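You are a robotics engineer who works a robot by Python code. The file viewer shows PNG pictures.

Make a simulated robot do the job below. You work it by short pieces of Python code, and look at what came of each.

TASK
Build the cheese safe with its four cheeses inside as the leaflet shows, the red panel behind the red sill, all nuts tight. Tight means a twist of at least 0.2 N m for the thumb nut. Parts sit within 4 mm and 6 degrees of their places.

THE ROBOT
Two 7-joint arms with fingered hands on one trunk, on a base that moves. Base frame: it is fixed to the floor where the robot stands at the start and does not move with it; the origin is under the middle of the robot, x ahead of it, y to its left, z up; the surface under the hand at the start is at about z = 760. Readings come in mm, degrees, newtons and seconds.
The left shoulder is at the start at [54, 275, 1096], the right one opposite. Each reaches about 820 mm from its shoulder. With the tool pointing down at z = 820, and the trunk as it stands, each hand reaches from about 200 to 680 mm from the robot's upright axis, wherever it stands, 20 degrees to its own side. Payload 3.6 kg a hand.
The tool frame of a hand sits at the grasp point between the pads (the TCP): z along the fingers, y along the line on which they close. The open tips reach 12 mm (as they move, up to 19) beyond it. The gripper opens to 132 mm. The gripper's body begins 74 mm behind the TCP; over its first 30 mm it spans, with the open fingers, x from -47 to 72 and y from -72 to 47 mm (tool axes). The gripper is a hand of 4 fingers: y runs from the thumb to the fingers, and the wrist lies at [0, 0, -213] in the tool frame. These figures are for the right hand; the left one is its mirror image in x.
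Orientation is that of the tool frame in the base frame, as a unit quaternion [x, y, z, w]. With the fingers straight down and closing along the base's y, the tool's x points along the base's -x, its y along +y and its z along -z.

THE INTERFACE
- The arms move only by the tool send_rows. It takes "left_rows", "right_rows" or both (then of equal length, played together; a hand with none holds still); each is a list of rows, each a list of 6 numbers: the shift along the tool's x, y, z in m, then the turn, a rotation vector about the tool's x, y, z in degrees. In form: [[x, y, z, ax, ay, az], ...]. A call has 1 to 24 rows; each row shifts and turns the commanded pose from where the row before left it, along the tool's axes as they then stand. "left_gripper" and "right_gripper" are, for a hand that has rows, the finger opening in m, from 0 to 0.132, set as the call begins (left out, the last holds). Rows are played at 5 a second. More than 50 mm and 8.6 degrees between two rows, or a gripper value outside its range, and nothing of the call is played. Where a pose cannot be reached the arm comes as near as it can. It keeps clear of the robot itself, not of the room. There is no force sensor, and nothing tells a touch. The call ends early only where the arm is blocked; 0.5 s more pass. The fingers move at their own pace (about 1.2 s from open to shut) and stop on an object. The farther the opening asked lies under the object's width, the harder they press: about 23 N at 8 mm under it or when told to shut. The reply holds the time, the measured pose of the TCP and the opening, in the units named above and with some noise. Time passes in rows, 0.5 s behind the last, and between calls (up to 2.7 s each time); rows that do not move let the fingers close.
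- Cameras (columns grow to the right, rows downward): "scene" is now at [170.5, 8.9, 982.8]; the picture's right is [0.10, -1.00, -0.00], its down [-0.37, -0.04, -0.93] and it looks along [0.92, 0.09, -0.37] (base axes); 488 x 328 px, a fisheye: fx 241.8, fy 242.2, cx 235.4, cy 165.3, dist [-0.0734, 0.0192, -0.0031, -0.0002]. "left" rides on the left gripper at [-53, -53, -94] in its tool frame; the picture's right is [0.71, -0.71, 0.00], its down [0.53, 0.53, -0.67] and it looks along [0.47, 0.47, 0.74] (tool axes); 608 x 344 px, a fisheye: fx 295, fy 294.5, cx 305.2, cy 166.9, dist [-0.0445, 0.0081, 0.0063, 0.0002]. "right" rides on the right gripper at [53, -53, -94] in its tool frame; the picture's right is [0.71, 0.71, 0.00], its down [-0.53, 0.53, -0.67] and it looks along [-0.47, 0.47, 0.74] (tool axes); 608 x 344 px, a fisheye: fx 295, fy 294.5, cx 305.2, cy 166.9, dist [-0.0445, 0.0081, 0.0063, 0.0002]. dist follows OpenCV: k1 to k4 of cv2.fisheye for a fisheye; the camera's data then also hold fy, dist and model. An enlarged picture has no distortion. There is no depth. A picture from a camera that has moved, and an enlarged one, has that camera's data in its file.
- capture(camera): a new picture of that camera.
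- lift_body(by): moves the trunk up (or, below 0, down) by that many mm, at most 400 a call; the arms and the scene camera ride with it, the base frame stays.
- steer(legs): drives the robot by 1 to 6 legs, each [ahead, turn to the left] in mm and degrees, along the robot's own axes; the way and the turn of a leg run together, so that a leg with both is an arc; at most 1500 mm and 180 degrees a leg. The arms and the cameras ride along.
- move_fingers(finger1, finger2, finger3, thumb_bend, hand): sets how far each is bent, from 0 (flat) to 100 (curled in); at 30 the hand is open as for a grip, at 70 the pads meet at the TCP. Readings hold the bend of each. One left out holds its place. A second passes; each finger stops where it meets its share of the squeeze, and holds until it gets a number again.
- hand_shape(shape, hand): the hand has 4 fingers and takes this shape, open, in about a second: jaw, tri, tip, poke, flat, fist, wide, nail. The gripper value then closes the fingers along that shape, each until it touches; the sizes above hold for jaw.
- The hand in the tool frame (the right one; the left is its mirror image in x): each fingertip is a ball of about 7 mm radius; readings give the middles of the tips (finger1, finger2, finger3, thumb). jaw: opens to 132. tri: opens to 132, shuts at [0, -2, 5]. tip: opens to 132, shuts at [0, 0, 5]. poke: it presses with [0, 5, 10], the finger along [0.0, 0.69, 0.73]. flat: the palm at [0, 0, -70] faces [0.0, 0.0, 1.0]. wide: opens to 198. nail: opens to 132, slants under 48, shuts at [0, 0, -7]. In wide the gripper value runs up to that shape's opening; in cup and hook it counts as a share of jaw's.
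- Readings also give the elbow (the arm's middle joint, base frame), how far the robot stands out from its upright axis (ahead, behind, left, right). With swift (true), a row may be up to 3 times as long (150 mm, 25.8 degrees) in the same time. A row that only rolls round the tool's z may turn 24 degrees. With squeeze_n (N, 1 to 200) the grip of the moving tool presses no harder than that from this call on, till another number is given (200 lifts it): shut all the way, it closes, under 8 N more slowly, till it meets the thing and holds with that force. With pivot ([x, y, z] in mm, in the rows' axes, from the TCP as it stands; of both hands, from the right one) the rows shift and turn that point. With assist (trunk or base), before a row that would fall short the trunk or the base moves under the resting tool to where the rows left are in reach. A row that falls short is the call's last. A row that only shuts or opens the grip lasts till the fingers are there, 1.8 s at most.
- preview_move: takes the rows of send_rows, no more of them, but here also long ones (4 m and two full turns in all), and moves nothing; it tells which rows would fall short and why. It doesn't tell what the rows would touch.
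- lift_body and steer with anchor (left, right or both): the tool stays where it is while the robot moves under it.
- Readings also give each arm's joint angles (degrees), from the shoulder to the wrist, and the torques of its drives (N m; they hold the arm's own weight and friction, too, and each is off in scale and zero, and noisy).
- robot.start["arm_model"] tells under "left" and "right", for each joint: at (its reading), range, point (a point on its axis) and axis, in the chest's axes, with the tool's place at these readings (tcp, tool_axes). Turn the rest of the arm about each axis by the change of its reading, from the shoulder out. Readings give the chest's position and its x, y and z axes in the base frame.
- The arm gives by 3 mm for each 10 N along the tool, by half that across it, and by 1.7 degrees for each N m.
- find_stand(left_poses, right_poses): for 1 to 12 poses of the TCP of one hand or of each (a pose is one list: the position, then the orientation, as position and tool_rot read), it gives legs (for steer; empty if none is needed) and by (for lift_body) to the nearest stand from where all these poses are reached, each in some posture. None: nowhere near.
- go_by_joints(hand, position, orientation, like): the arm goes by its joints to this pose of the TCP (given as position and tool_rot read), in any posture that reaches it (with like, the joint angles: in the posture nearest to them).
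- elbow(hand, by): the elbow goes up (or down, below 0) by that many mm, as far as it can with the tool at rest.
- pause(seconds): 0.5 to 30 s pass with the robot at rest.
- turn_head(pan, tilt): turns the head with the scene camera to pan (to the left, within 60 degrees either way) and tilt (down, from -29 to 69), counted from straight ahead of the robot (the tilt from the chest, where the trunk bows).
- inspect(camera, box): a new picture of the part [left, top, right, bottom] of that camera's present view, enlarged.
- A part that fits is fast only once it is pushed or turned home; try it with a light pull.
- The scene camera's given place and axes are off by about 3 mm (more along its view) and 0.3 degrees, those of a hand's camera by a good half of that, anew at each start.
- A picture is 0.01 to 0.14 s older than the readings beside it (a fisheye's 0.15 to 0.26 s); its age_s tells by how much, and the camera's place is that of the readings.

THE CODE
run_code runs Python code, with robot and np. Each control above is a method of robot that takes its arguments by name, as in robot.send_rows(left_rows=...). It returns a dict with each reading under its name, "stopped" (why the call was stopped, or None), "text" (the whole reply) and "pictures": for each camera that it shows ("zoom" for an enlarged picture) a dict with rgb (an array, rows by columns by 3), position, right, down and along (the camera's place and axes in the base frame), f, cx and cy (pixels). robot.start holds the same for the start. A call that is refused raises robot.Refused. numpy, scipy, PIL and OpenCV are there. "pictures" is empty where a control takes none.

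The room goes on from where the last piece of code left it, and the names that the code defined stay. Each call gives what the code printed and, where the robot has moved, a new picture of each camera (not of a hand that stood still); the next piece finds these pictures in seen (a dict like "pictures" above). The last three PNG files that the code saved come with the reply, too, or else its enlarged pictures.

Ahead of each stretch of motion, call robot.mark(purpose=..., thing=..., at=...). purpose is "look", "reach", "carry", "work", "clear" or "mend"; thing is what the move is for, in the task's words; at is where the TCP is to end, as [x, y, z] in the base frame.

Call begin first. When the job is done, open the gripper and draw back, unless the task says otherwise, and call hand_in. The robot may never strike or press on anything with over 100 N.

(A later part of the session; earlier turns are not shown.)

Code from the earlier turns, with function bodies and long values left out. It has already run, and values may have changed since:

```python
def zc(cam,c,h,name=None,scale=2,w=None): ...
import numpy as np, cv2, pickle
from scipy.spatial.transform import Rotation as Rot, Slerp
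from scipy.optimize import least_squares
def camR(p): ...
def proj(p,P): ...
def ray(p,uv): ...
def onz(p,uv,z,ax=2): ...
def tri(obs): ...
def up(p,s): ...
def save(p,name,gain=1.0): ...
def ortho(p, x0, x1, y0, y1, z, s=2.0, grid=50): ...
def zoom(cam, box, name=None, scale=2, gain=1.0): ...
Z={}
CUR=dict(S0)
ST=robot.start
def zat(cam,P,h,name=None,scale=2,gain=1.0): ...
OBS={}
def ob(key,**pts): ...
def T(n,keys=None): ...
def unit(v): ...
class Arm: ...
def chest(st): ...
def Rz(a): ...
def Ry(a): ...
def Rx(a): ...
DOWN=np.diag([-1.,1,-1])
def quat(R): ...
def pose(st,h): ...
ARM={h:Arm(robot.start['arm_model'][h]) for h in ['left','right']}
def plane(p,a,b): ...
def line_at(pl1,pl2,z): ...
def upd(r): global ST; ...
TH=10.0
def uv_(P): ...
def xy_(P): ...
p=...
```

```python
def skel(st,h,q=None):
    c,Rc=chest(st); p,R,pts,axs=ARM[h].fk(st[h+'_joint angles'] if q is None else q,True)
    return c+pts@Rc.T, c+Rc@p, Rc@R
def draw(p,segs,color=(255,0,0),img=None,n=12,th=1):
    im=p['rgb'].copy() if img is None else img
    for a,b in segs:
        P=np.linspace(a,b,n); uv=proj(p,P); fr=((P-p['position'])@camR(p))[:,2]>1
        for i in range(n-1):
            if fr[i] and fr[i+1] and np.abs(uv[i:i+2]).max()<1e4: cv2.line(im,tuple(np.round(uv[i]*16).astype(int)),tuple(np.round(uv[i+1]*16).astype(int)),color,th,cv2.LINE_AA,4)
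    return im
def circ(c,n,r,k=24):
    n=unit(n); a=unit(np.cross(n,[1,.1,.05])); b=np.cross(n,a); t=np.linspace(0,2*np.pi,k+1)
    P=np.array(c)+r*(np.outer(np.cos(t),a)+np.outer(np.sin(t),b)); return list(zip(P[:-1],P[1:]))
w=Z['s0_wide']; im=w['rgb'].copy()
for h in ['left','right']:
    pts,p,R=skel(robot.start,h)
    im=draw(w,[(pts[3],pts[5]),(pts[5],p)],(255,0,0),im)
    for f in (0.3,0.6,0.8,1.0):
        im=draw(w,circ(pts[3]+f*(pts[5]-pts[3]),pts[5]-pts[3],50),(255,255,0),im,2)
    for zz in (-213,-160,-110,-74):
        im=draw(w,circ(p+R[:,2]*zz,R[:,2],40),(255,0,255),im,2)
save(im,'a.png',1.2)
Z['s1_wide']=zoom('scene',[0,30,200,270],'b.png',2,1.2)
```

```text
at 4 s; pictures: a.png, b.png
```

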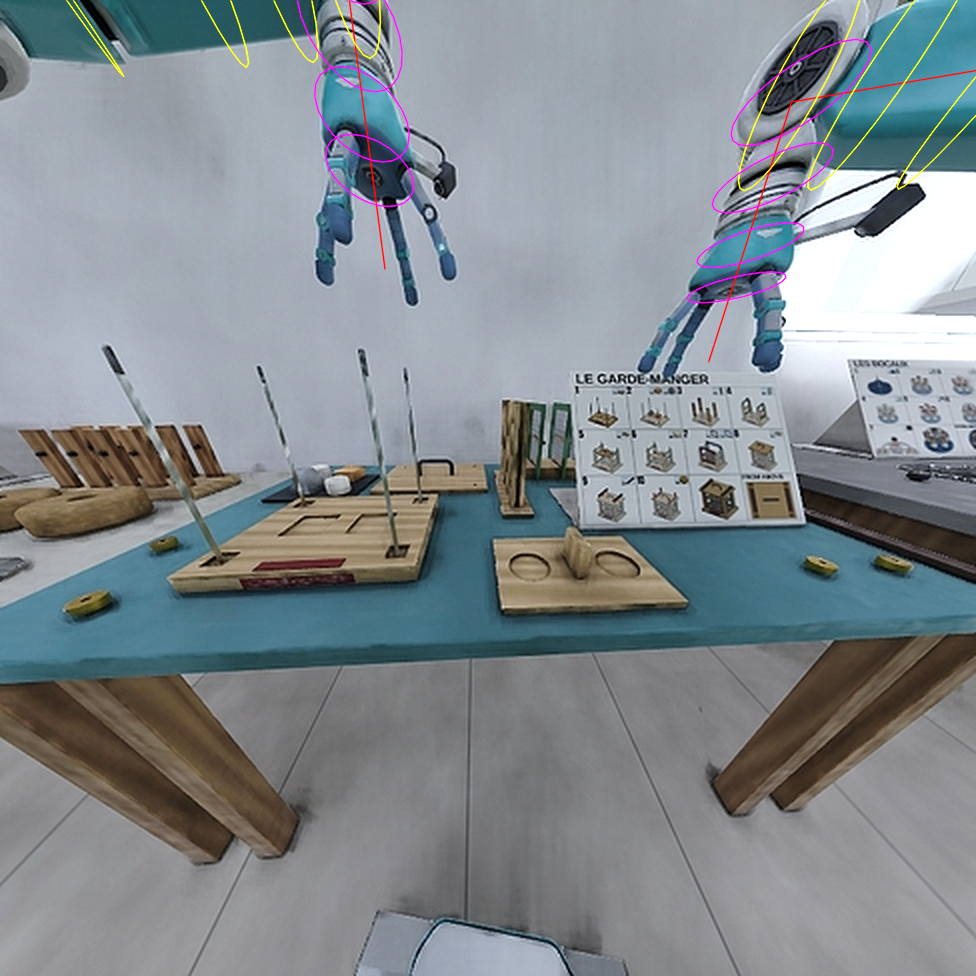

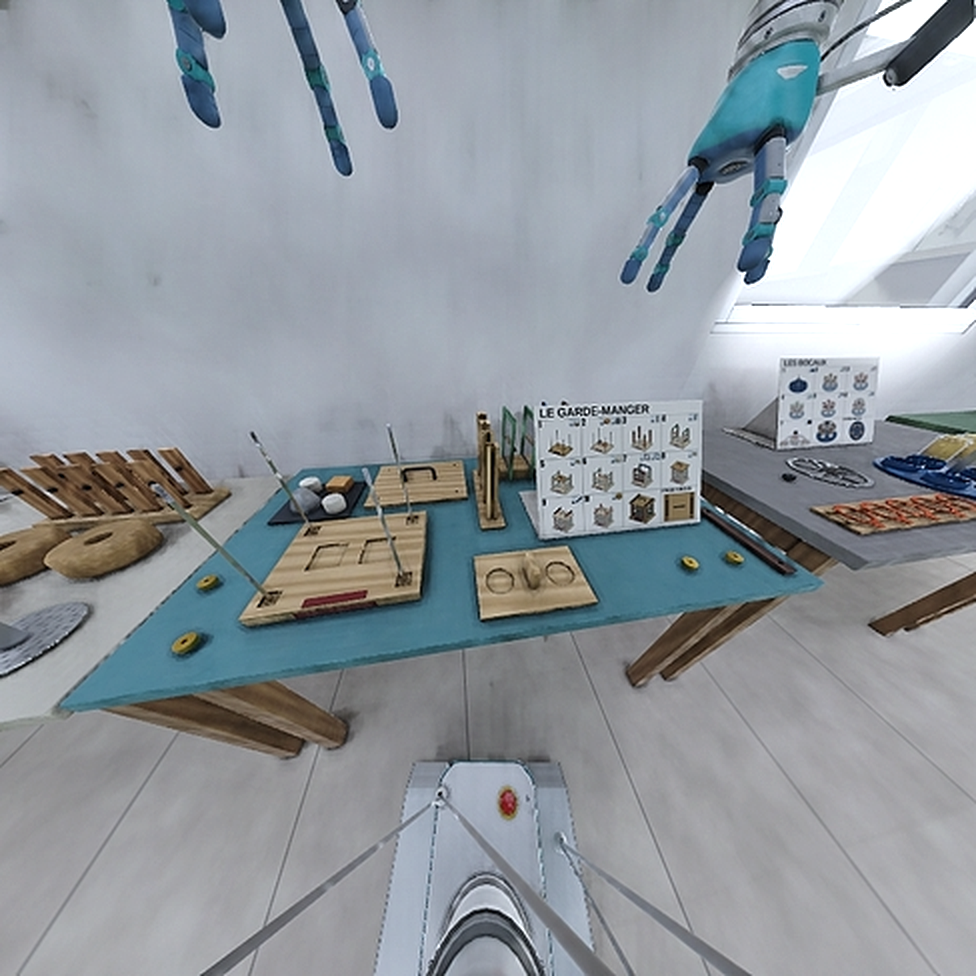

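```python
from scipy.spatial import ConvexHull
def hull_dist(uvs,pts):
    h=ConvexHull(uvs); eq=h.equations
    return (np.array(pts)@eq[:,:2].T+eq[:,2]).max(1)
def sq(a,z,r=0.,b=None):
    b=a if b is None else b
    if r==0: return np.array([[a/2,b/2,z],[-a/2,b/2,z],[-a/2,-b/2,z],[a/2,-b/2,z]])
    out=[]
    for k,(sx,sy) in enumerate([(1,1),(-1,1),(-1,-1),(1,-1)]):
        for t in np.radians(np.linspace(0,90,4)+90*k): out.append([sx*(a/2-r)+r*np.cos(t),sy*(b/2-r)+r*np.sin(t),z])
    return np.array(out)
def ring(d,z,k=36): t=np.linspace(0,2*np.pi,k,endpoint=False); return np.c_[d/2*np.cos(t),d/2*np.sin(t),np.full(k,z)]
def m_brick(a,h): return np.r_[sq(a-4,0,1),sq(a,2,3),sq(a,h-2,3),sq(a-4,h,1)]
def m_pyr(a,h,t): return np.r_[sq(a-4,0,1),sq(a,2,3),sq(a,7,3),sq(t,h-2,3),sq(t-5,h,1)]
def m_cyl(d,h): return np.r_[ring(d-5,0),ring(d,3),ring(d,h-4),ring(d-7,h)]
def place(M,x,y,z,yaw): return M@Rz(yaw).T+[x,y,z]
def drawhull(p,P,im=None,color=(255,0,0)):
    im=p['rgb'].copy() if im is None else im
    uv=proj(p,P); h=ConvexHull(uv); cv2.polylines(im,[np.round(uv[h.vertices]*16).astype(np.int32)],True,color,1,cv2.LINE_AA,4); return im
def fit_sil(f,x0,sil):
    def res(x): P=f(x); return np.concatenate([hull_dist(proj(Z[k],P),pts)*np.linalg.norm(P.mean(0)-Z[k]['position'])/Z[k]['f'] for k,pts in sil.items()])
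    s=least_squares(res,x0); return s.x,np.sqrt(np.mean(s.fun**2))
ZS=765.
fb=lambda x: place(m_brick(x[3],x[4]),x[0],x[1],ZS,x[2])
xb,e=fit_sil(fb,[720,440,0,57,28],{'s1_cheese':[(610,318),(720,272),(790,271),(820,300),(797,378),(680,423),(583,392)],'s0_cheese':[(680,398),(780,379),(859,412),(830,468),(770,492)],'l1_cheese':[(380,395),(400,528),(540,358),(435,305)]}); print('brick',xb,e,uv_([*xb[:2],0]))
fp=lambda x: place(m_pyr(x[3],x[4],x[5]),x[0],x[1],ZS,x[2])
xp,e=fit_sil(fp,[625,480,0,57,55,25],{'s1_cheese':[(295,400),(370,378),(470,424),(515,460),(490,566),(350,609),(400,612),(258,530),(272,586)],'s0_cheese':[(440,383),(380,391),(520,437),(550,472),(510,573),(420,592),(350,586),(315,510),(312,565)]}); print('pyr',xp,e,uv_([*xp[:2],0]))
fc=lambda x: place(m_cyl(x[2],x[3]),x[0],x[1],ZS,0)
xc1,e=fit_sil(fc,[625,410,45,30],{'s1_cheese':[(540,505),(600,443),(675,428),(745,490),(760,530),(720,581),(635,610),(565,560)],'s0_cheese':[(561,497),(620,456),(690,447),(750,495),(760,545),(715,583),(630,597),(573,555)],'l1_cheese':[(1015,660),(975,570),(985,728)]}); print('c1',xc1,e,uv_([*xc1[:2],0]))
xc2,e=fit_sil(fc,[705,520,45,30],{'s1_cheese':[(338,345),(400,292),(465,278),(525,320),(547,375),(515,412)],'s0_cheese':[(490,373),(550,365),(605,405),(612,440)],'l1_cheese':[(320,715),(365,800),(370,650)]}); print('c2',xc2,e,uv_([*xc2[:2],0]))
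for k,n in [('s1_cheese','a.png'),('l0_cheese','b.png')]:
    im=None
    for P in [fb(xb),fp(xp),fc(xc1),fc(xc2)]: im=drawhull(Z[k],P,im)
    save(im,n,1.2)
```

```text
brick [725.95 441.04   0.33  49.25  33.8 ] 3.574676372175679 [791.5  308.28   0.  ]
pyr [643.9  491.67  -9.51  53.71  57.44  30.35] 1.6758445997052553 [719.49 372.39   0.  ]
c1 [632.14 406.02  48.15  40.44] 3.719208969417305 [693.04 290.08   0.  ]
c2 [711.69 515.51  43.8   42.88] 2.936994126031031 [790.39 384.1    0.  ]
at 4 s; pictures: a.png, b.png
```

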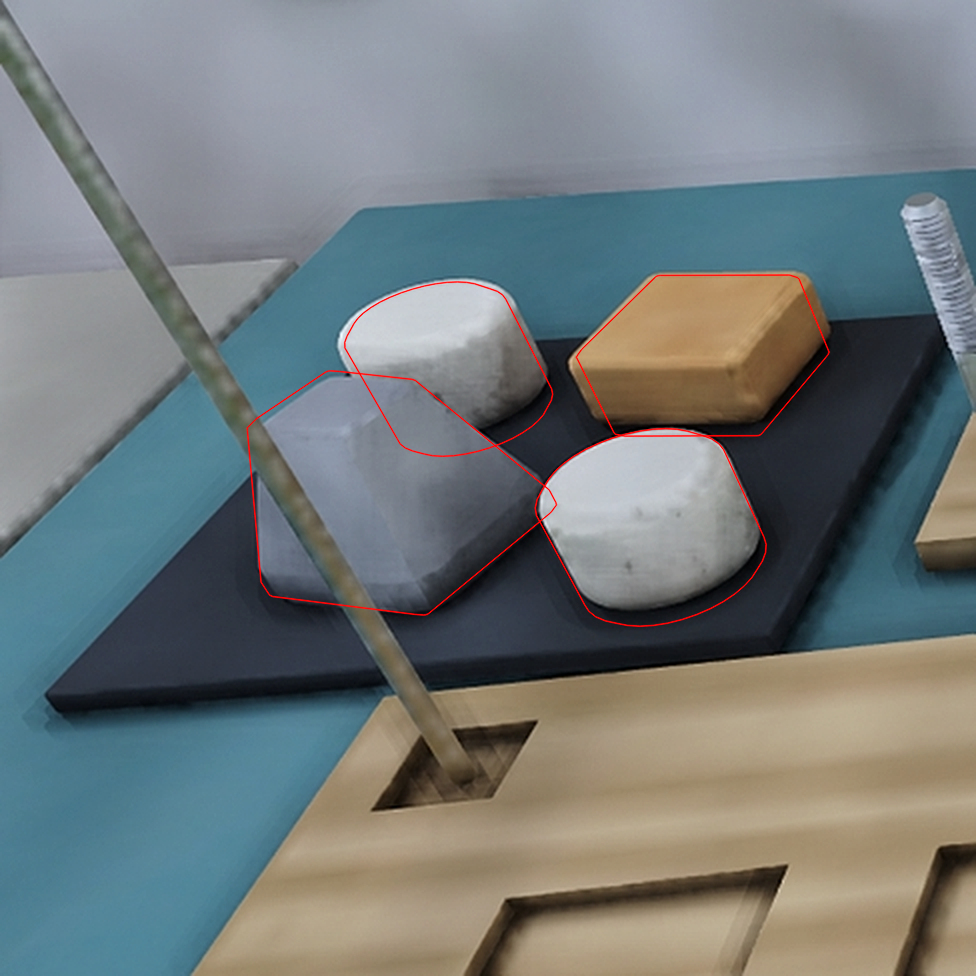

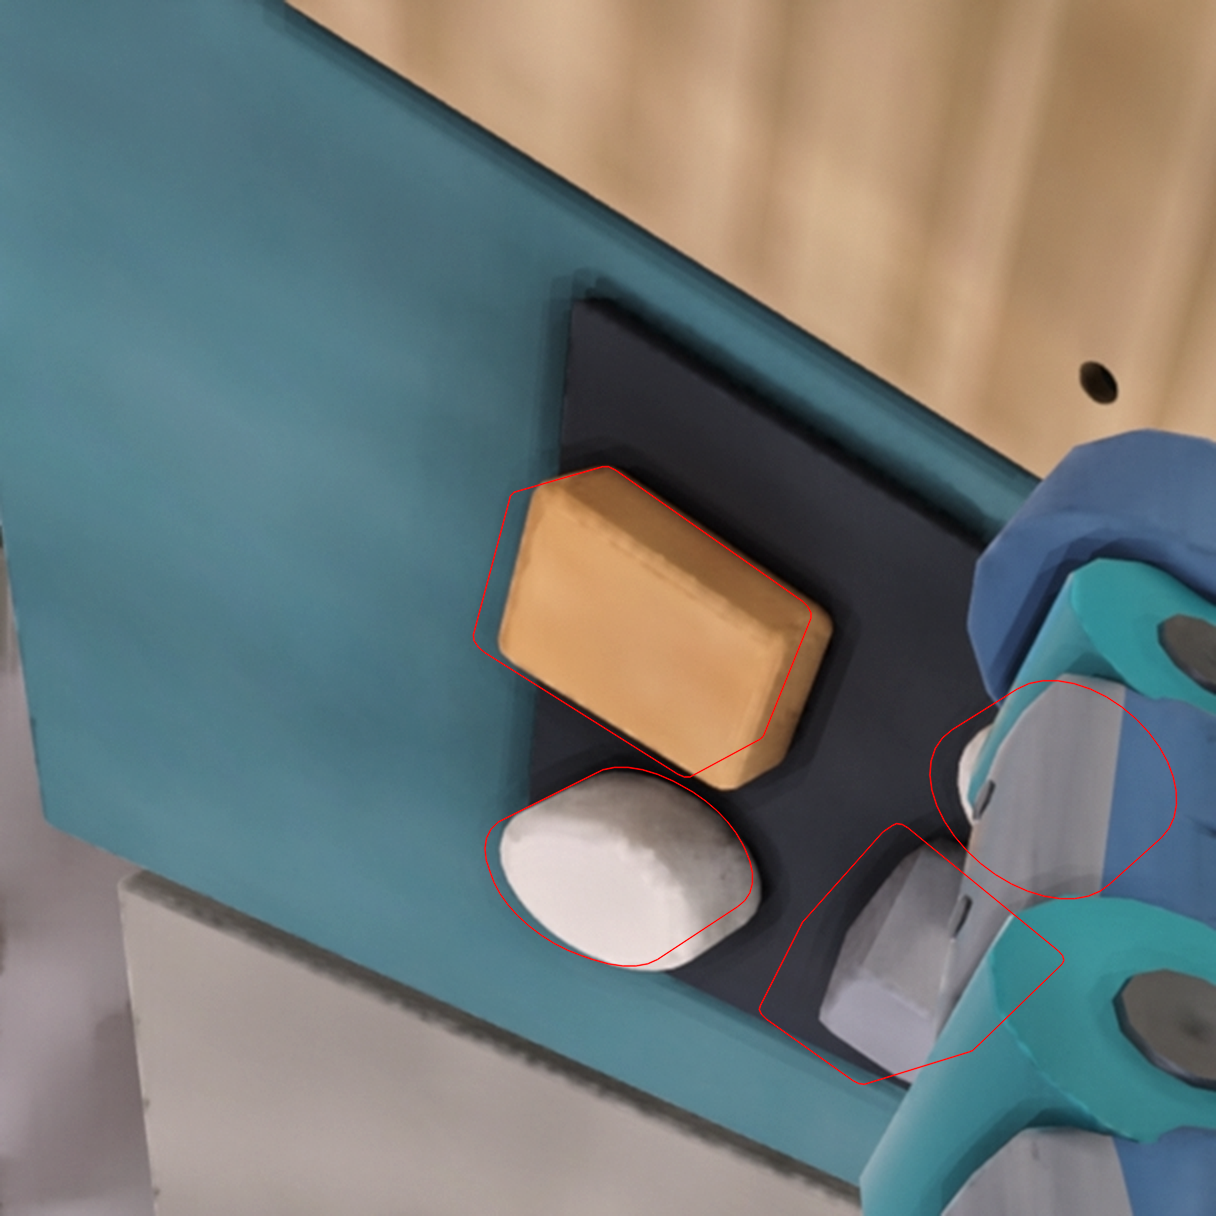

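```python
Z['s1_base']=zoom('scene',[55,185,178,275],'a.png',2,1.2)
Z['l1_base']=zoom('left',[205,0,355,105],'b.png',2,1.2)
Z['s1_shelf']=zoom('scene',[218,195,338,292],'c.png',2,1.2)
Z['r1_shelf']=zoom('right',[335,0,440,80],None,2,1.2)
```

```text
at 4 s; pictures: a.png, b.png, c.png
```

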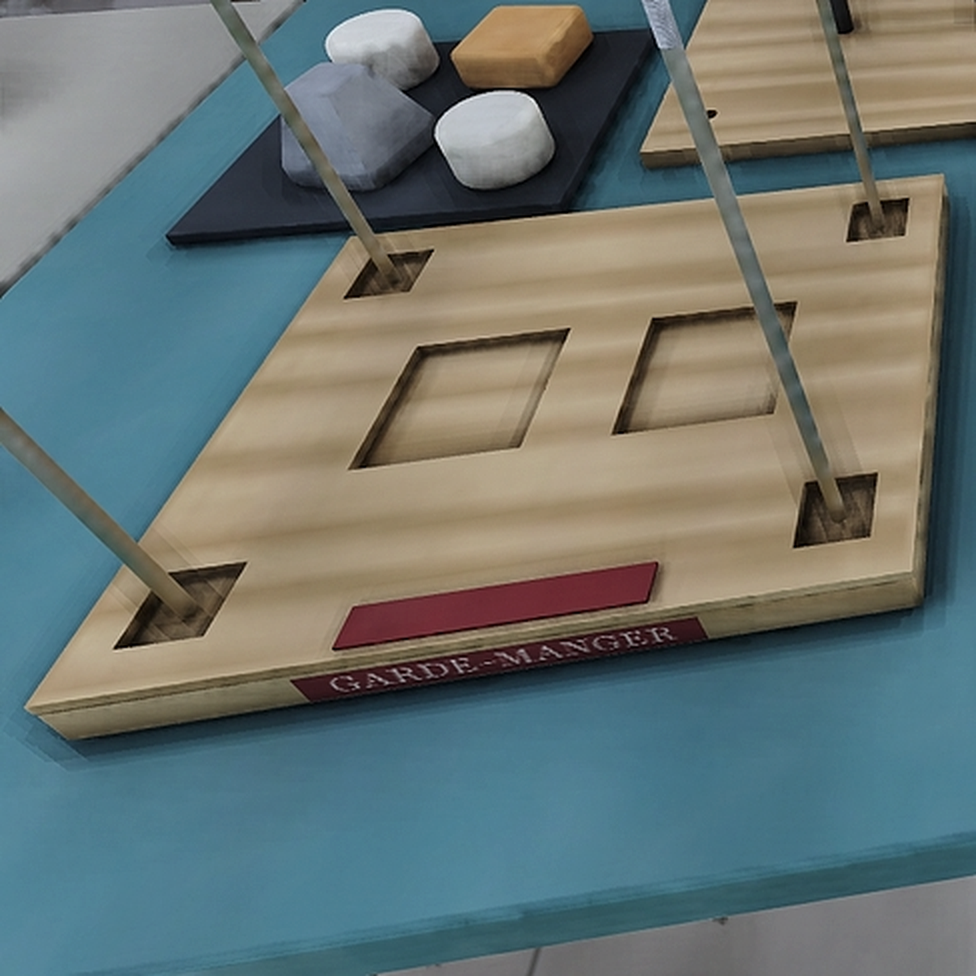

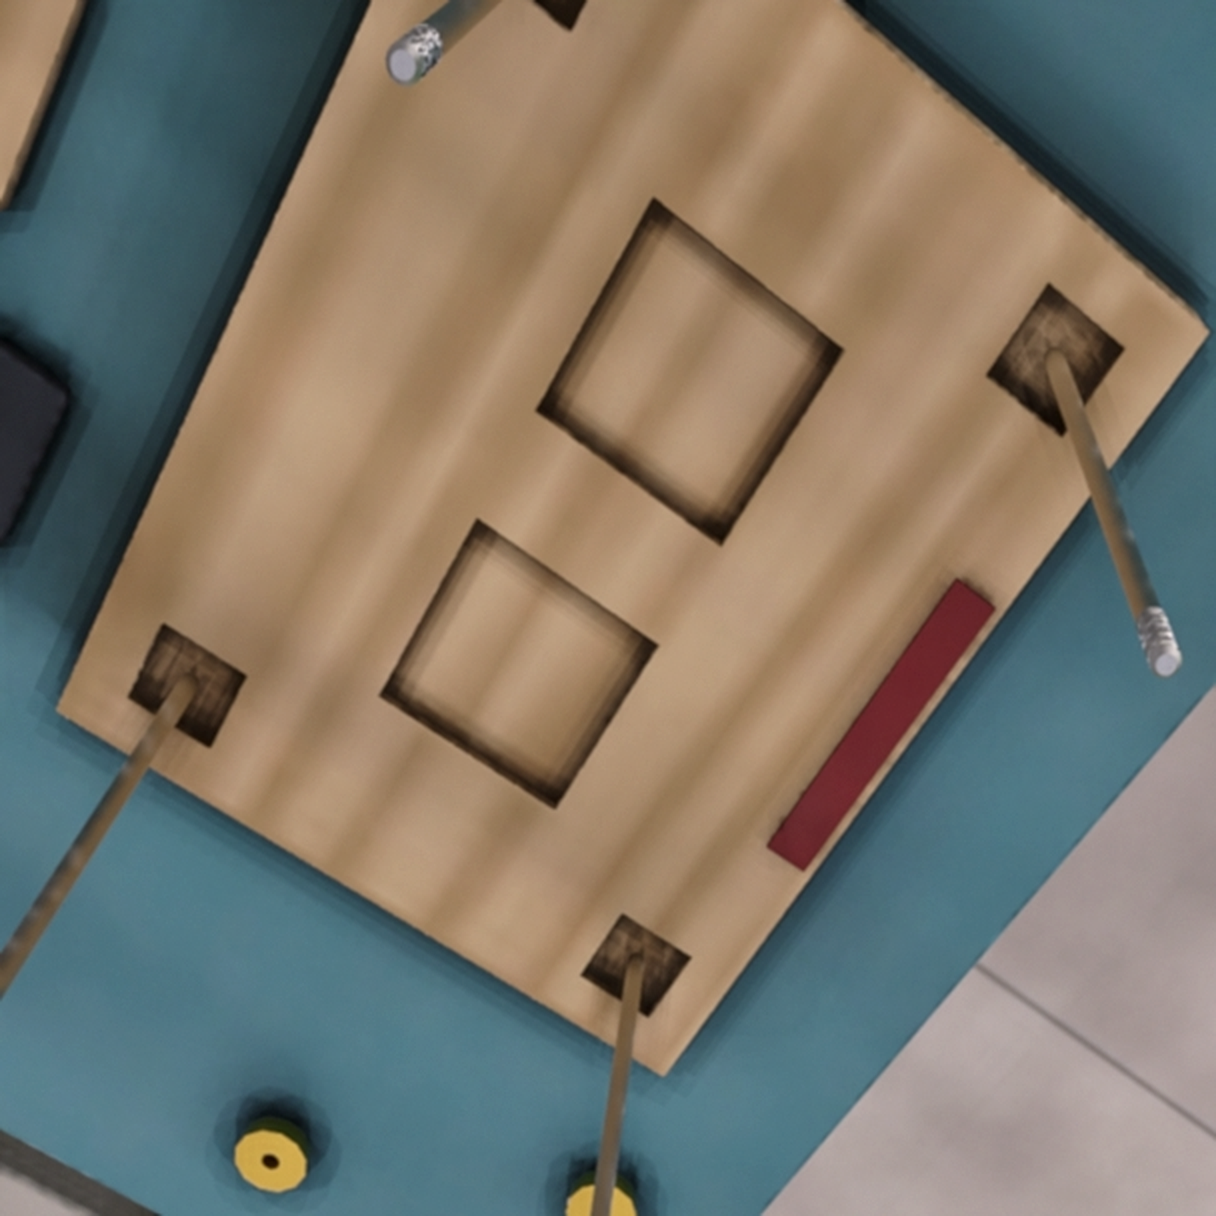

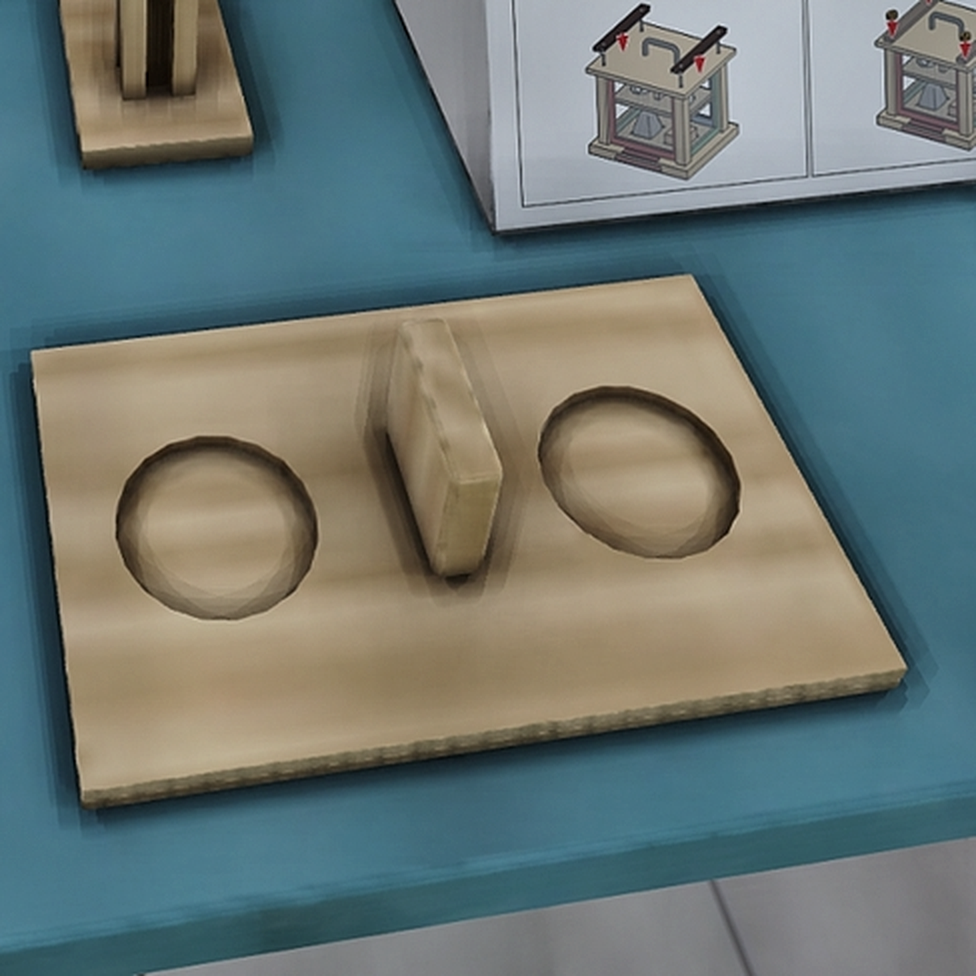

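```python
ob('s1_base',bFL=(24,709),bFR=(914,571),bBR=(943,175),bBL=(349,237),sFL_BR=(247,562),sFL_FR=(206,636),sFL_FL=(114,649),sFR_BL=(805,483),sFR_BR=(877,472),sFR_FR=(872,537),sFR_FL=(793,548),
  sBL_BR=(434,250),sBL_FR=(411,291),sBL_FL=(343,299),sBR_BL=(854,203),sBR_BR=(910,198),sBR_FR=(905,235),sBR_FL=(846,242),
  pL_BL=(417,347),pL_BR=(570,328),pL_FR=(521,447),pL_FL=(348,470),pR_BL=(652,318),pR_BR=(797,301),pR_FR=(774,413),pR_FL=(612,435),slFL=(165,236),slBR=(652,29),rfFL=(640,152))
ob('l1_base',bFR=(1211,331),bFL=(664,1077),bBL=(57,710),sFR_BR=(1050,283),sFR_FR=(1125,348),sFR_FL=(1063,437),sFR_BL=(986,374),sFL_BR=(622,913),sFL_FR=(691,958),sFL_FL=(648,1017),sFL_BL=(581,974),
  sBL_BR=(163,623),sBL_FR=(247,677),sBL_FL=(211,747),sBL_BL=(127,697),sBR_FL=(571,31),pR_BR=(654,198),pR_FR=(844,349),pR_FL=(722,546),pR_BL=(536,411),pL_BR=(478,518),pL_FR=(659,645),pL_FL=(556,808),pL_BL=(379,695),
  rodFR=(1165,663),rodBR=(402,64),nutBL=(270,1161),slFR=(70,397))
ob('l0_base',nutBL=(258,1054))
ob('s1_cheese',slFL=(46,695),slFR=(772,637),slBR=(935,315),rfFL=(916,543),sBL_BR=(539,720),sBL_FR=(495,797),sBL_FL=(371,812),pL_BL=(507,899),pL_BR=(788,865),rodFR=(922,200),bBL=(385,698))
ob('s0_cheese',slFL=(88,628),slBR=(968,440),rfFL=(896,562))
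ob('l1_cheese',slFR=(1116,597),slBR=(453,137),rfFL=(1040,411),rfhFL=(966,212),bBL=(1103,922))
ob('l0_cheese',slBR=(574,302),rfhFL=(1098,382))
ob('s1_shelf',shBL=(31,351),shBR=(692,274),shFR=(906,668),shFL=(81,792))
ob('s0_shelf',shBL=(24,262),shBR=(563,248),shFR=(848,524),shFL=(57,557))
ob('l_body2',shBL=(262,654),shBR=(652,108),shFR=(747,412),shFL=(383,794),bFR=(233,874))
ob('r_body2',shBR=(299,785),shFR=(457,589),shFL=(626,819),nutR1=(31,262))
ob('r1_body',shBR=(170,798),shFR=(276,651),shBL=(312,933))
ob('s1_bars',nutR1=(148,570),nutR2=(399,539),barB=(248,290),barF=(653,574))
ob('r1_b',nutR1=(1196,534),nutR2=(1000,318),barB=(777,523),barF=(823,14))
ob('r1_posts',rfhFL=(1117,886),bBR=(1064,569))
for n in ['p1FL','p2FL','p3FL','p4FL']: OBS[n].pop('r1_posts')
ob('s0_posts',p1FL=(417,110),p1FR=(526,108),p4BL=(332,90))
lib3=r'''
CAL={c:np.zeros(6) for c in 'slr'}; STN={}
SIGC={'s':np.array([1.8,1.8,2.8,.2,.2,.2]),'l':np.array([1.1,1.1,1.6,.12,.12,.12]),'r':np.array([1.1,1.1,1.6,.12,.12,.12])}
SIGS={'s':np.array([.4,.4,.4,.06,.06,.06]),'l':np.array([.6,.6,.6,.08,.08,.08]),'r':np.array([.6,.6,.6,.08,.08,.08])}
def stn(k): p=Z[k]; return (k[0],)+tuple(np.round(p['position'],1))+tuple(np.round(p['along'],3))
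def corr(p,d):
    R=camR(p); q=dict(p); q['position']=np.array(p['position'])+R@d[:3]; R2=R@Rot.from_rotvec(np.radians(d[3:])).as_matrix()
    q['right'],q['down'],q['along']=R2.T; return q
def C(k): return corr(Z[k],CAL[k[0]]+STN.get(stn(k),0))
def T(n,keys=None): return tri([(C(k),uv) for k,uv in OBS[n].items() if keys is None or k in keys])
PT={}
def BA(names=None,verbose=True,sig=0.3,extra=None):
    from scipy.sparse import lil_matrix
    names=[n for n in (names or OBS) if len({stn(k) for k in OBS[n]})>1]
    keys=sorted({k for n in names for k in OBS[n]}); st=sorted({stn(k) for k in keys}); si={s:i for i,s in enumerate(st)}
    X0=np.array([T(n)[0] for n in names]); ni={n:i for i,n in enumerate(names)}
    by={k:[n for n in names if k in OBS[n]] for k in keys}
    dirs={k:np.array([camR(Z[k]).T@ray(Z[k],OBS[n][k]) for n in by[k]]) for k in keys}
    Rk={k:camR(Z[k]) for k in keys}; e1={k:np.cross(dirs[k],[0,1.,0]) for k in keys}
    for k in keys: e1[k]/=np.linalg.norm(e1[k],axis=1)[:,None]
    e2={k:np.cross(dirs[k],e1[k]) for k in keys}
    sg={k:np.array([np.hypot(sig*.6,1.5*np.linalg.norm(X0[ni[n]]-Z[k]['position'])/Z[k]['f']*dirs[k][j][2]) for j,n in enumerate(by[k])]) for k in keys}
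    sk={k:si[stn(k)] for k in keys}; idx={k:[ni[n] for n in by[k]] for k in keys}
    ns=len(st); o=18+6*ns
    def res(x):
        out=[]; X=x[o:].reshape(-1,3)
        for k in keys:
            ci='slr'.index(k[0]); d=x[6*ci:6*ci+6]+x[18+6*sk[k]:24+6*sk[k]]
            c=((X[idx[k]]-Z[k]['position'])@Rk[k]-d[:3])@Rot.from_rotvec(np.radians(d[3:])).as_matrix()
            out.append((np.c_[(c*e1[k]).sum(1),(c*e2[k]).sum(1)]/sg[k][:,None]).ravel())
        out.append(np.concatenate([x[6*i:6*i+6]/SIGC[c] for i,c in enumerate('slr')]))
        out.append(np.concatenate([x[18+6*i:24+6*i]/SIGS[s[0]] for i,s in enumerate(st)]))
        if extra: out.append(extra({n:X[i] for n,i in ni.items()}))
        return np.concatenate(out)
    x0=np.r_[np.concatenate([CAL[c] for c in 'slr']),np.concatenate([STN.get(s,np.zeros(6)) for s in st]),X0.ravel()]
    s=least_squares(res,x0,loss='soft_l1',f_scale=2.0,max_nfev=25,x_scale='jac'); x=s.x
    for i,c in enumerate('slr'): CAL[c]=x[6*i:6*i+6]
    for i,t in enumerate(st): STN[t]=x[18+6*i:24+6*i]
    for n,i in ni.items(): PT[n]=x[o+3*i:o+3*i+3]
    if verbose:
        cov=np.linalg.inv(s.jac.T@s.jac); sd=np.sqrt(np.diag(cov))
        for i,c in enumerate('slr'): print(c,CAL[c],'+-',sd[6*i:6*i+6])
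        print('rms',np.sqrt(np.mean(s.fun**2)),'max station',np.abs(x[18:o].reshape(-1,6)).max(0))
        j=0
        for k in keys:
            for n in by[k]:
                e=np.hypot(*s.fun[j:j+2]); j+=2
                if e>3.5: print('  outlier',k,n,round(e,1))
'''
open('lib3.py','w').write(lib3); exec(lib3)
BA()
for n in PT: print(n,uv_(PT[n]),end='; ')
```

```text
s [ 0.52  1.96  0.49 -0.12  0.03 -0.07] +- [1.05 1.33 1.18 0.11 0.09 0.09]
l [-0.14  0.27 -1.09  0.05 -0.04  0.02] +- [0.91 0.89 1.17 0.09 0.09 0.09]
r [ 0.24  0.14 -0.12 -0.03  0.07  0.02] +- [0.95 0.89 1.18 0.09 0.1  0.09]
rms 0.43495833425849434 max station [0.39 0.12 0.36 0.01 0.05 0.02]
bFR [398.89  49.89 786.62]; bFL [400.12 329.21 786.9 ]; sFR_BR [442.12  66.17 787.31]; sFR_FR [415.24  66.35 786.71]; sFR_FL [415.16  93.29 786.88]; sFR_BL [442.43  93.28 786.97]; pR_BR [539.44 110.32 786.91]; pR_FR [478.01 110.6  787.03]; pR_FL [477.92 172.25 787.04]; pR_BL [539.84 172.16 786.91]; pL_BR [539.88 206.01 787.26]; pL_FR [478.4  206.15 787.13]; pL_FL [478.52 267.78 787.29]; pL_BL [540.39 267.79 787.07]; sFL_BR [443.13 285.76 787.24]; sFL_FR [416.25 286.23 786.93]; sFL_FL [416.52 313.07 787.08]; sFL_BL [443.31 312.57 786.52]; sBL_BR [602.76 285.01 787.39]; sBL_FR [575.94 284.95 787.4 ]; sBL_FL [575.87 312.2  787.11]; sBL_BL [602.97 311.94 787.44]; sBR_FL [574.82  92.51 786.92]; sBR_BL [601.72  92.68 787.4 ]; rodFR [ 429.04   79.56 1021.97]; rodBR [ 588.41   78.9  1021.81]; sBR_BR [600.7   65.18 787.66]; sBR_FR [575.46  65.73 786.38]; bBR [617.66  49.49 786.69]; rodFL [ 429.61  298.86 1022.26]; p1FL [ 580.04 -100.04  968.55]; p1FR [ 570.17 -124.47  969.91]; p1BR [ 595.5  -126.16  968.85]; p1BL [ 596.4  -100.63  969.35]; p2FR [ 639.9  -127.97  969.4 ]; p2BR [ 665.44 -129.2   969.09]; p2BL [ 666.66 -103.91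  969.18]; p3FR [ 708.95 -131.18  969.28]; p3BR [ 735.2  -132.54  968.9 ]; p3BL [ 736.1  -107.02  969.07]; p4FR [ 777.78 -134.32  969.52]; p4BR [ 805.03 -135.62  968.61]; p4BL [ 805.4  -109.92  969.16]; g1FR [ 740.01 -208.5   959.78]; g1FL [ 740.27 -200.6   960.  ]; g1BL [ 883.41 -205.38  959.98]; g1BR [ 881.93 -212.14  960.36]; lfTL [ 645.83 -215.57 1023.69]; bBL [619.3  328.15 786.88]; slFL [658.63 437.77 768.59]; slBR [820.57 245.48 766.8 ]; rfFL [682.14 217.23 772.42]; nutBL [496.95 447.58 775.08]; slFR [650.52 249.79 767.84]; rfhFL [711.77 187.34 772.12]; shBL [471.57 -53.7  768.84]; shBR [ 464.69 -262.04  769.05]; shFR [ 337.76 -258.46  768.66]; shFL [343.88 -49.62 769.22]; nutR1 [ 377.1  -486.49  774.76]; nutR2 [ 372.96 -591.9   774.34]; barB [ 504.13 -674.29  771.93]; barF [ 345.26 -670.46  772.08];
at 4 s; pictures: none, as the robot has not moved
```

```python
def fit_sil(f,x0,sil):
    cs={k:C(k) for k in sil}
    def res(x): P=f(x); return np.concatenate([hull_dist(proj(cs[k],P),pts)*np.linalg.norm(P.mean(0)-cs[k]['position'])/cs[k]['f']*(unit(P.mean(0)-cs[k]['position'])@cs[k]['along'])**1.5 for k,pts in sil.items()])
    s=least_squares(res,x0); return s.x,np.sqrt(np.mean(s.fun**2))
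ZS=768.
SIL={}
SIL['b']={'s1_cheese':[(610,318),(720,272),(790,271),(820,300),(797,378),(680,423),(583,392)],'s0_cheese':[(680,398),(780,379),(859,412),(830,468),(770,492)],'l1_cheese':[(380,395),(400,528),(540,358),(435,305)],'l0_cheese':[(518,570),(600,715),(690,772),(755,777),(808,697),(720,535),(570,473)]}
SIL['p']={'s1_cheese':[(295,400),(370,378),(470,424),(515,460),(490,566),(350,609),(400,612),(258,530),(272,586)],'s0_cheese':[(440,383),(380,391),(520,437),(550,472),(510,573),(420,592),(350,586),(315,510),(312,565)],'l0_cheese':[(826,990),(860,1050),(875,890),(920,849)]}
SIL['c1']={'s1_cheese':[(540,505),(600,443),(675,428),(745,490),(760,530),(720,581),(635,610),(565,560)],'s0_cheese':[(561,497),(620,456),(690,447),(750,495),(760,545),(715,583),(630,597),(573,555)],'l1_cheese':[(1015,660),(975,570),(985,728)],'l0_cheese':[(959,775)]}
SIL['c2']={'s1_cheese':[(338,345),(400,292),(465,278),(525,320),(547,375),(515,412)],'s0_cheese':[(490,373),(550,365),(605,405),(612,440)],'l1_cheese':[(320,715),(365,800),(370,650)],'l0_cheese':[(501,850),(560,935),(650,970),(725,945),(760,885),(700,800),(620,771),(555,795)]}
xb,e=fit_sil(fb,[720,440,0,57,28],SIL['b']); print('brick',xb,e,uv_([*xb[:2],0]))
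xp,e=fit_sil(fp,[625,480,0,57,55,25],SIL['p']); print('pyr',xp,e,uv_([*xp[:2],0]))
xc1,e=fit_sil(fc,[625,410,45,30],SIL['c1']); print('c1',xc1,e,uv_([*xc1[:2],0]))
xc2,e=fit_sil(fc,[705,520,45,30],SIL['c2']); print('c2',xc2,e,uv_([*xc2[:2],0]))
for k,n in [('s1_cheese','a.png')]:
    im=None
    for P in [fb(xb),fp(xp),fc(xc1),fc(xc2)]: im=drawhull(C(k),P,im)
    save(im,n,1.2)
```

```text
brick [723.17 439.19   3.16  53.37  27.28] 0.41861570879450033 [788.45 306.93   0.  ]
pyr [634.42 481.8  -10.64  53.85  55.5   28.11] 0.6389973190489977 [708.45 364.32   0.  ]
c1 [629.39 403.42  47.92  34.75] 0.6039869013638296 [689.88 287.99   0.  ]
c2 [710.85 516.32  48.13  34.81] 0.5589469915444889 [789.71 385.03   0.  ]
at 4 s; pictures: a.png
```

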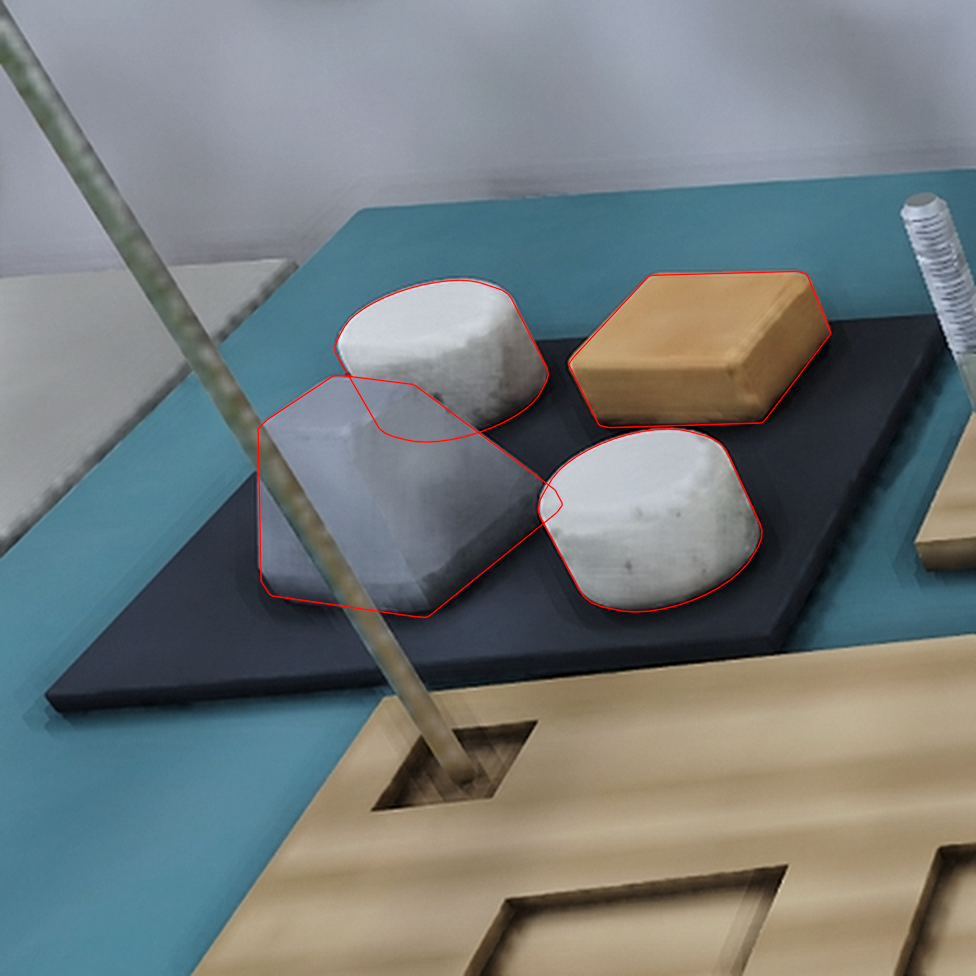

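```python
def chest_at(u0,v0,hd,h):
    f=np.clip(h/200,0,1.09); loc=np.array([15.3-12.9*f,0,1073.5+h]); R=Rz(TH+hd)
    return xy_([u0,v0,0])+R@loc, R@Ry(3.65-3.35*f)
def segdist(a,b,c,d,n=14):
    A=np.linspace(a,b,n); e=d-c; t=np.clip((A-c)@e/(e@e),0,1); return np.linalg.norm(A-(c+t[:,None]*e),axis=1).min()
BC=np.array([509.1,189.1]); BY=-0.25
RODS={n:xy_([*(BC+Rz(BY)[:2,:2]@[su*79.6,sv*109.7]),1022.]) for n,su,sv in [('FR',-1,-1),('BR',1,-1),('FL',-1,1),('BL',1,1)]}
def clear(c,Rc,h,q):
    p,R,pts,axs=ARM[h].fk(q,True); pts=c+pts@Rc.T; p=c+Rc@p; out=1e9
    for r in RODS.values():
        r0=r-[0,0,230]
        out=min(out,segdist(pts[1],pts[3],r0,r)-60,segdist(pts[3],pts[5],r0,r)-52,segdist(pts[5],p-Rc@R[:,2]*74,r0,r)-45)
    return out,pts[3]
def sweep(c,Rc,h,P,R,n=14):
    rng=np.random.default_rng(0); out=[]
    q0=np.array(robot.start[h+'_joint angles'])
    for i in range(n):
        q=q0+rng.normal(0,1,7)*[25,20,40,15,40,10,0]*(i>0)
        q,e=ARM[h].ik(Rc.T@(P-c),Rc.T@R,q,60)
        if e<0.5: cl,el=clear(c,Rc,h,q); out.append((cl,uv_(el),q))
    return out
for (v0,hd,hh) in [(60,-20,110),(60,-30,160),(110,-20,110),(110,-30,160)]:
    c,Rc=chest_at(108,v0,hd,hh); print('stand',v0,hd,hh)
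    for nm,P in [('brick',[788,307,796]),('pyr',[708,364,800]),('c2',[790,385,800]),('pR',[509,141,811]),('pL',[509,237,815])]:
        o=sweep(c,Rc,'left',xy_(P),Rz(TH)@DOWN,8)
        if not o: print('  ',nm,'none'); continue
        print('  ',nm,'first: %.0f'%o[0][0],o[0][1].round(),o[0][2].round(),' range %.0f..%.0f'%(min(a[0] for a in o),max(a[0] for a in o)))
```

```text
stand 60 -20 110
   brick first: 38 [ 531.  401. 1104.] [ 59.  51. -68.  47. -94.  71. -64.]  range 38..56
   pyr first: 68 [ 484.  502. 1133.] [ 48.  71. -68.  79. -94.  66. -52.]  range 67..69
   c2 first: 78 [ 521.  431. 1109.] [ 56.  57. -66.  44. -90.  71. -74.]  range 78..85
   pR first: 33 [ 523.  420. 1100.] [  57.   54.  -78.  119. -116.   77.    8.]  range 32..49
   pL first: 26 [ 480.  506. 1130.] [  48.   72.  -75.  127. -116.   72.   -1.]  range 2..41
stand 60 -30 160
   brick first: 62 [ 554.  408. 1146.] [ 45.  63. -68.  56. -90.  62. -60.]  range 40..81
   pyr first: 72 [ 516.  487. 1191.] [ 36.  80. -71.  82. -91.  52. -50.]  range 60..73
   c2 first: 96 [ 542.  435. 1153.] [ 41.  68. -67.  51. -83.  60. -72.]  range 71..104
   pR first: 34 [ 552.  404. 1137.] [  45.   62.  -80.  121. -124.   70.   14.]  range 9..49
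   pL first: 36 [ 515.  484. 1179.] [  35.   78.  -78.  128. -127.   62.    7.]  range 14..38
stand 110 -20 110
   brick first: 49 [ 538.  421. 1101.] [ 61.  46. -69.  46. -95.  72. -59.]  range 49..62
   pyr first: 74 [ 498.  530. 1125.] [ 52.  66. -69.  80. -97.  68. -45.]  range 74..75
   c2 first: 96 [ 528.  463. 1107.] [ 58.  54. -67.  47. -93.  71. -67.]  range 96..100
   pR first: 25 [ 536.  421. 1094.] [  61.   46.  -80.  113. -114.   78.   11.]  range 25..49
   pL first: 30 [ 505.  514. 1113.] [  53.   63.  -77.  124. -116.   75.    5.]  range 16..39
stand 110 -30 160
   brick first: 70 [ 562.  432. 1140.] [ 48.  59. -69.  56. -93.  63. -55.]  range 69..87
   pyr first: 77 [ 528.  518. 1179.] [ 39.  76. -71.  84. -96.  55. -42.]  range 70..77
   c2 first: 112 [ 550.  469. 1151.] [ 44.  65. -68.  55. -88.  61. -64.]  range 95..117
   pR first: 25 [ 564.  407. 1125.] [  50.   54.  -81.  116. -122.   73.   17.]  range 22..49
   pL first: 30 [ 536.  496. 1155.] [  41.   70.  -79.  126. -126.   67.   11.]  range 16..36
at 4 s; pictures: none, as the robot has not moved
```

```python
lib4=r'''
CMD={}
def reset(h): CMD[h]=pose(ST,h)
def rv(R): return np.degrees(Rot.from_matrix(R).as_rotvec())
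def path(start,wps,vl=42.,va=7.5,blend=40.,ease=True,n=None):
    ps=[start[0]]+[np.array(w[0],float) for w in wps]; Rs=[start[1]]+[w[1] for w in wps]
    vs=[(w[2] if len(w)>2 else vl) for w in wps]
    D=[]
    for i in range(len(wps)):
        L=np.linalg.norm(ps[i+1]-ps[i]); A=np.linalg.norm(rv(Rs[i].T@Rs[i+1])); D.append((L,max(L/vs[i],A/va,1e-6)))
    Tn=np.r_[0,np.cumsum([d[1] for d in D])]; sl=Slerp(Tn,Rot.from_matrix(np.array(Rs)))
    def lin(t): return np.array([np.interp(t,Tn,[p[k] for p in ps]) for k in range(3)])
    def pos(t):
        for i in range(1,len(wps)):
            a=min(.5,blend/max(D[i-1][0],1e-6))*D[i-1][1]; b=min(.5,blend/max(D[i][0],1e-6))*D[i][1]
            if Tn[i]-a<t<Tn[i]+b:
                s=(t-Tn[i]+a)/(a+b); return (1-s)**2*lin(Tn[i]-a)+2*s*(1-s)*ps[i]+s*s*lin(Tn[i]+b)
        return lin(t)
    tot=Tn[-1]
    m=n or max(1,int(np.ceil(tot+(1.0 if ease and tot>2 else 0))))
    while True:
        w=np.ones(m)
        if ease and m>=4: w[0]=.55; w[-1]=.45
        ts=np.clip(np.cumsum(w)/w.sum()*tot,0,tot); out=[(pos(t),sl(t).as_matrix()) for t in ts]
        r=np.array(rows_of(start,out))
        if np.linalg.norm(r[:,:3],axis=1).max()<=.0495 and np.linalg.norm(r[:,3:],axis=1).max()<=max(8.5,va): return out
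        m+=1
def rows_of(start,poses):
    p,R=start; rows=[]
    for q,Q in poses:
        rows.append([float(x) for x in np.r_[R.T@(q-p)/1000,rv(R.T@Q)]]); p,R=q,Q
    return rows
def show(h):
    p,R=pose(ST,h); c,Q=CMD[h]
    print(h,'t=%.0f'%ST['clock'],'uv',uv_(p).round(1),'d_uv',uv_(p-c).round(1),'d_rot',uv_(rv(R@Q.T)).round(2),'gap',ST[h+'_finger_gap'],'elbow',uv_(ST[h+'_elbow']).round(),'q',np.round(ST[h+'_joint angles']),'tq',ST[h+'_joint torques'])
def fuse(h,k=0.4):
    p,R=pose(ST,h); c,Q=CMD[h]; CMD[h]=(c+k*(p-c),Rot.from_rotvec(k*np.radians(rv(R@Q.T))).as_matrix()@Q)
def preview(h,wps,**kw):
    poses=path(CMD[h],wps,**kw); 
    if len(poses)>24: poses=[poses[i] for i in np.unique(np.linspace(0,len(poses)-1,24).round().astype(int))]
    r=robot.preview_move(**{h+'_rows':rows_of(CMD[h],poses)}); return r['text']
def play(h,poses,grip=None,sq=None,k=0.4,quiet=False):
    rows=rows_of(CMD[h],poses); nc=int(np.ceil(len(rows)/24)); sz=int(np.ceil(len(rows)/nc))
    for i in range(0,len(rows),sz):
        a={h+'_rows':rows[i:i+sz]}
        if grip is not None and i==0: a[h+'_gripper']=grip/1000
        if sq is not None and i==0: a['squeeze_n']=sq
        r=upd(robot.send_rows(**a)); CMD[h]=poses[min(i+sz,len(rows))-1]
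        if r.get('stopped') or 'short' in r['text']:
            print(r['text'][:600]); show(h); reset(h); raise RuntimeError('stopped')
    if not quiet: show(h)
    if k: fuse(h,k)
    return r
def mv(h,wps,grip=None,sq=None,k=0.4,quiet=False,**kw): return play(h,path(CMD[h],wps,**kw),grip,sq,k,quiet)
def grip(h,g,sq=None):
    a={h+'_rows':[[0,0,0,0,0,0]],h+'_gripper':g/1000}
    if sq is not None: a['squeeze_n']=sq
    r=upd(robot.send_rows(**a)); show(h); print('  tips',ST[h+'_fingertips'],'bend',ST[h+'_bend']); return r
def YD(a): return Rz(TH+a)@DOWN      # hand down, yaw a against the table frame
def W(u,v,z): return xy_([u,v,z])
def mark(p,t,at): robot.mark(purpose=p,thing=t,at=[float(round(x,1)) for x in at])
def sync():
    for k in seen:
        if k in CUR: CUR[k]=seen[k]
def simclear(h,poses,obst=None):
    c,Rc=chest(ST); q=np.array(ST[h+'_joint angles']); out=[]
    for P,R in poses:
        q,e=ARM[h].ik(Rc.T@(P+[0,0,4]-c),Rc.T@R,q,40,0); cl,el=clear(c,Rc,h,q); out.append((cl,e))
    out=np.array(out); print('min clearance %.0f, max ik err %.1f'%(out[:,0].min(),out[:,1].max()),'last q',q.round(),'elbow',uv_(el).round())
'''
open('lib4.py','w').write(lib4); exec(lib4)
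tgt=xy_([108,55,0])[:2]-np.array(ST['robot x, y, heading'][:2]); a=np.degrees(np.arctan2(tgt[1],tgt[0])); L=np.hypot(*tgt); print(a,L)
mark('reach','the pyramid cheese',[634,482,800])
r=upd(robot.steer(legs=[[0,round(a,1)],[round(L,1),0],[0,round(-20-a,1)]])); print(r['text'])
r=upd(robot.turn_head(pan=55,tilt=42))
```

```text
36.5497433709987 116.39974496964912
clock: 10.1
left_position: [613.9, 79.7, 1314.6]
left_tool_rot: [0.163, 0.987, 0.001, -0.001]
left_finger_gap: 132.1
left_shape: jaw
left_bend: [30.0, 30.0, 30.0, 30.0]
left_fingertips: [[-73.0, 0.0, 4.5], [0.0, 72.7, 4.8], [73.1, -0.5, 4.7], [-0.3, -73.2, 5.5]]
left_joint angles: [102.6, 42.1, -58.3, 71.4, -78.1, 114.6, -34.0]
left_joint torques: [16.92, 2.97, 4.75, -1.2, 0.27, -0.06, 0.18]
left_elbow: [515.8, 321.3, 1406.2]
right_position: [517.9, -309.1, 1220.5]
right_tool_rot: [0.164, 0.987, 0.0, -0.002]
right_finger_gap: 131.7
right_shape: jaw
right_bend: [30.0, 30.0, 30.0, 30.0]
right_fingertips: [[72.1, 0.6, 4.8], [-0.3, 71.4, 4.7], [-72.5, -0.8, 4.9], [-0.3, -72.7, 5.6]]
right_joint angles: [82.7, 46.2, -45.6, 76.4, 85.6, -115.5, -44.0]
right_joint torques: [13.05, 2.72, 2.86, 1.9, -0.21, -0.12, 0.0]
right_elbow: [270.5, -399.3, 1314.2]
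trunk travel left (down, up): [-551.0, 125.0]
robot x, y, heading: [97.4, 85.9, -19.0]
stands out: [608.0, 261.0, 430.0, 486.0]
chest position: [97.1, 91.6, 1273.1]
chest axes: [[0.9459, -0.3245, -0.0056], [0.3245, 0.9459, -0.0002], [0.0053, -0.0016, 1.0]]
head pan, tilt: [0.0, 35.1]
at 12 s; pictures: scene, right, left
```

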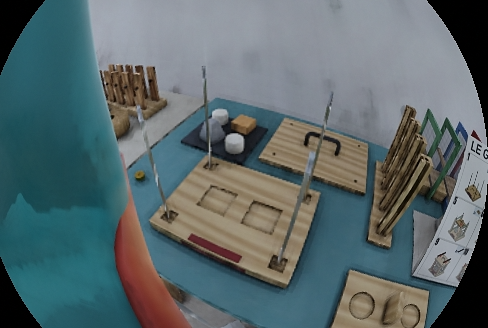

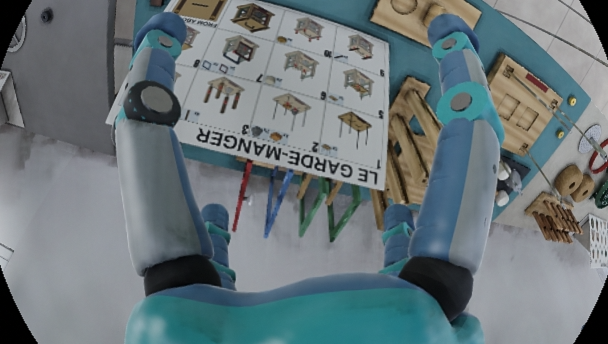

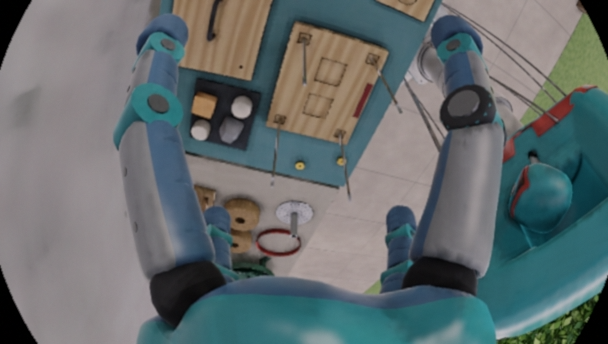

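```python
sync()
def marks(k,names=None,im=None,col=(255,0,0),lab=False):
    p=C(k); im=p['rgb'].copy() if im is None else im; H,Wd=im.shape[:2]
    for n in (names or PT):
        P=PT[n] if isinstance(n,str) else n
        if (P-p['position'])@p['along']<=0: continue
        u,v=proj(p,P)[0]
        if 0<u<Wd and 0<v<H:
            cv2.circle(im,(int(u*16),int(v*16)),7*16,col,1,cv2.LINE_AA,4)
            if lab: cv2.putText(im,n,(int(u)+8,int(v)-8),0,.45,col,1,cv2.LINE_AA)
    return im
def gainim(im,g): return np.clip(im.astype(float)*g,0,255).astype(np.uint8)
Z['s2_base']=zoom('scene',[145,140,330,290],None,2); save(marks('s2_base'),'a.png',1.25)
Z['l2_base']=zoom('left',[262,15,408,150],None,2); save(marks('l2_base'),'b.png',1.2)
Z['r2_panels']=zoom('right',[225,150,365,250],'c.png',2,1.2)
Z['l2_cheese']=zoom('left',[185,72,265,152],None,2)
```

```text
at 12 s; pictures: a.png, b.png, c.png
```

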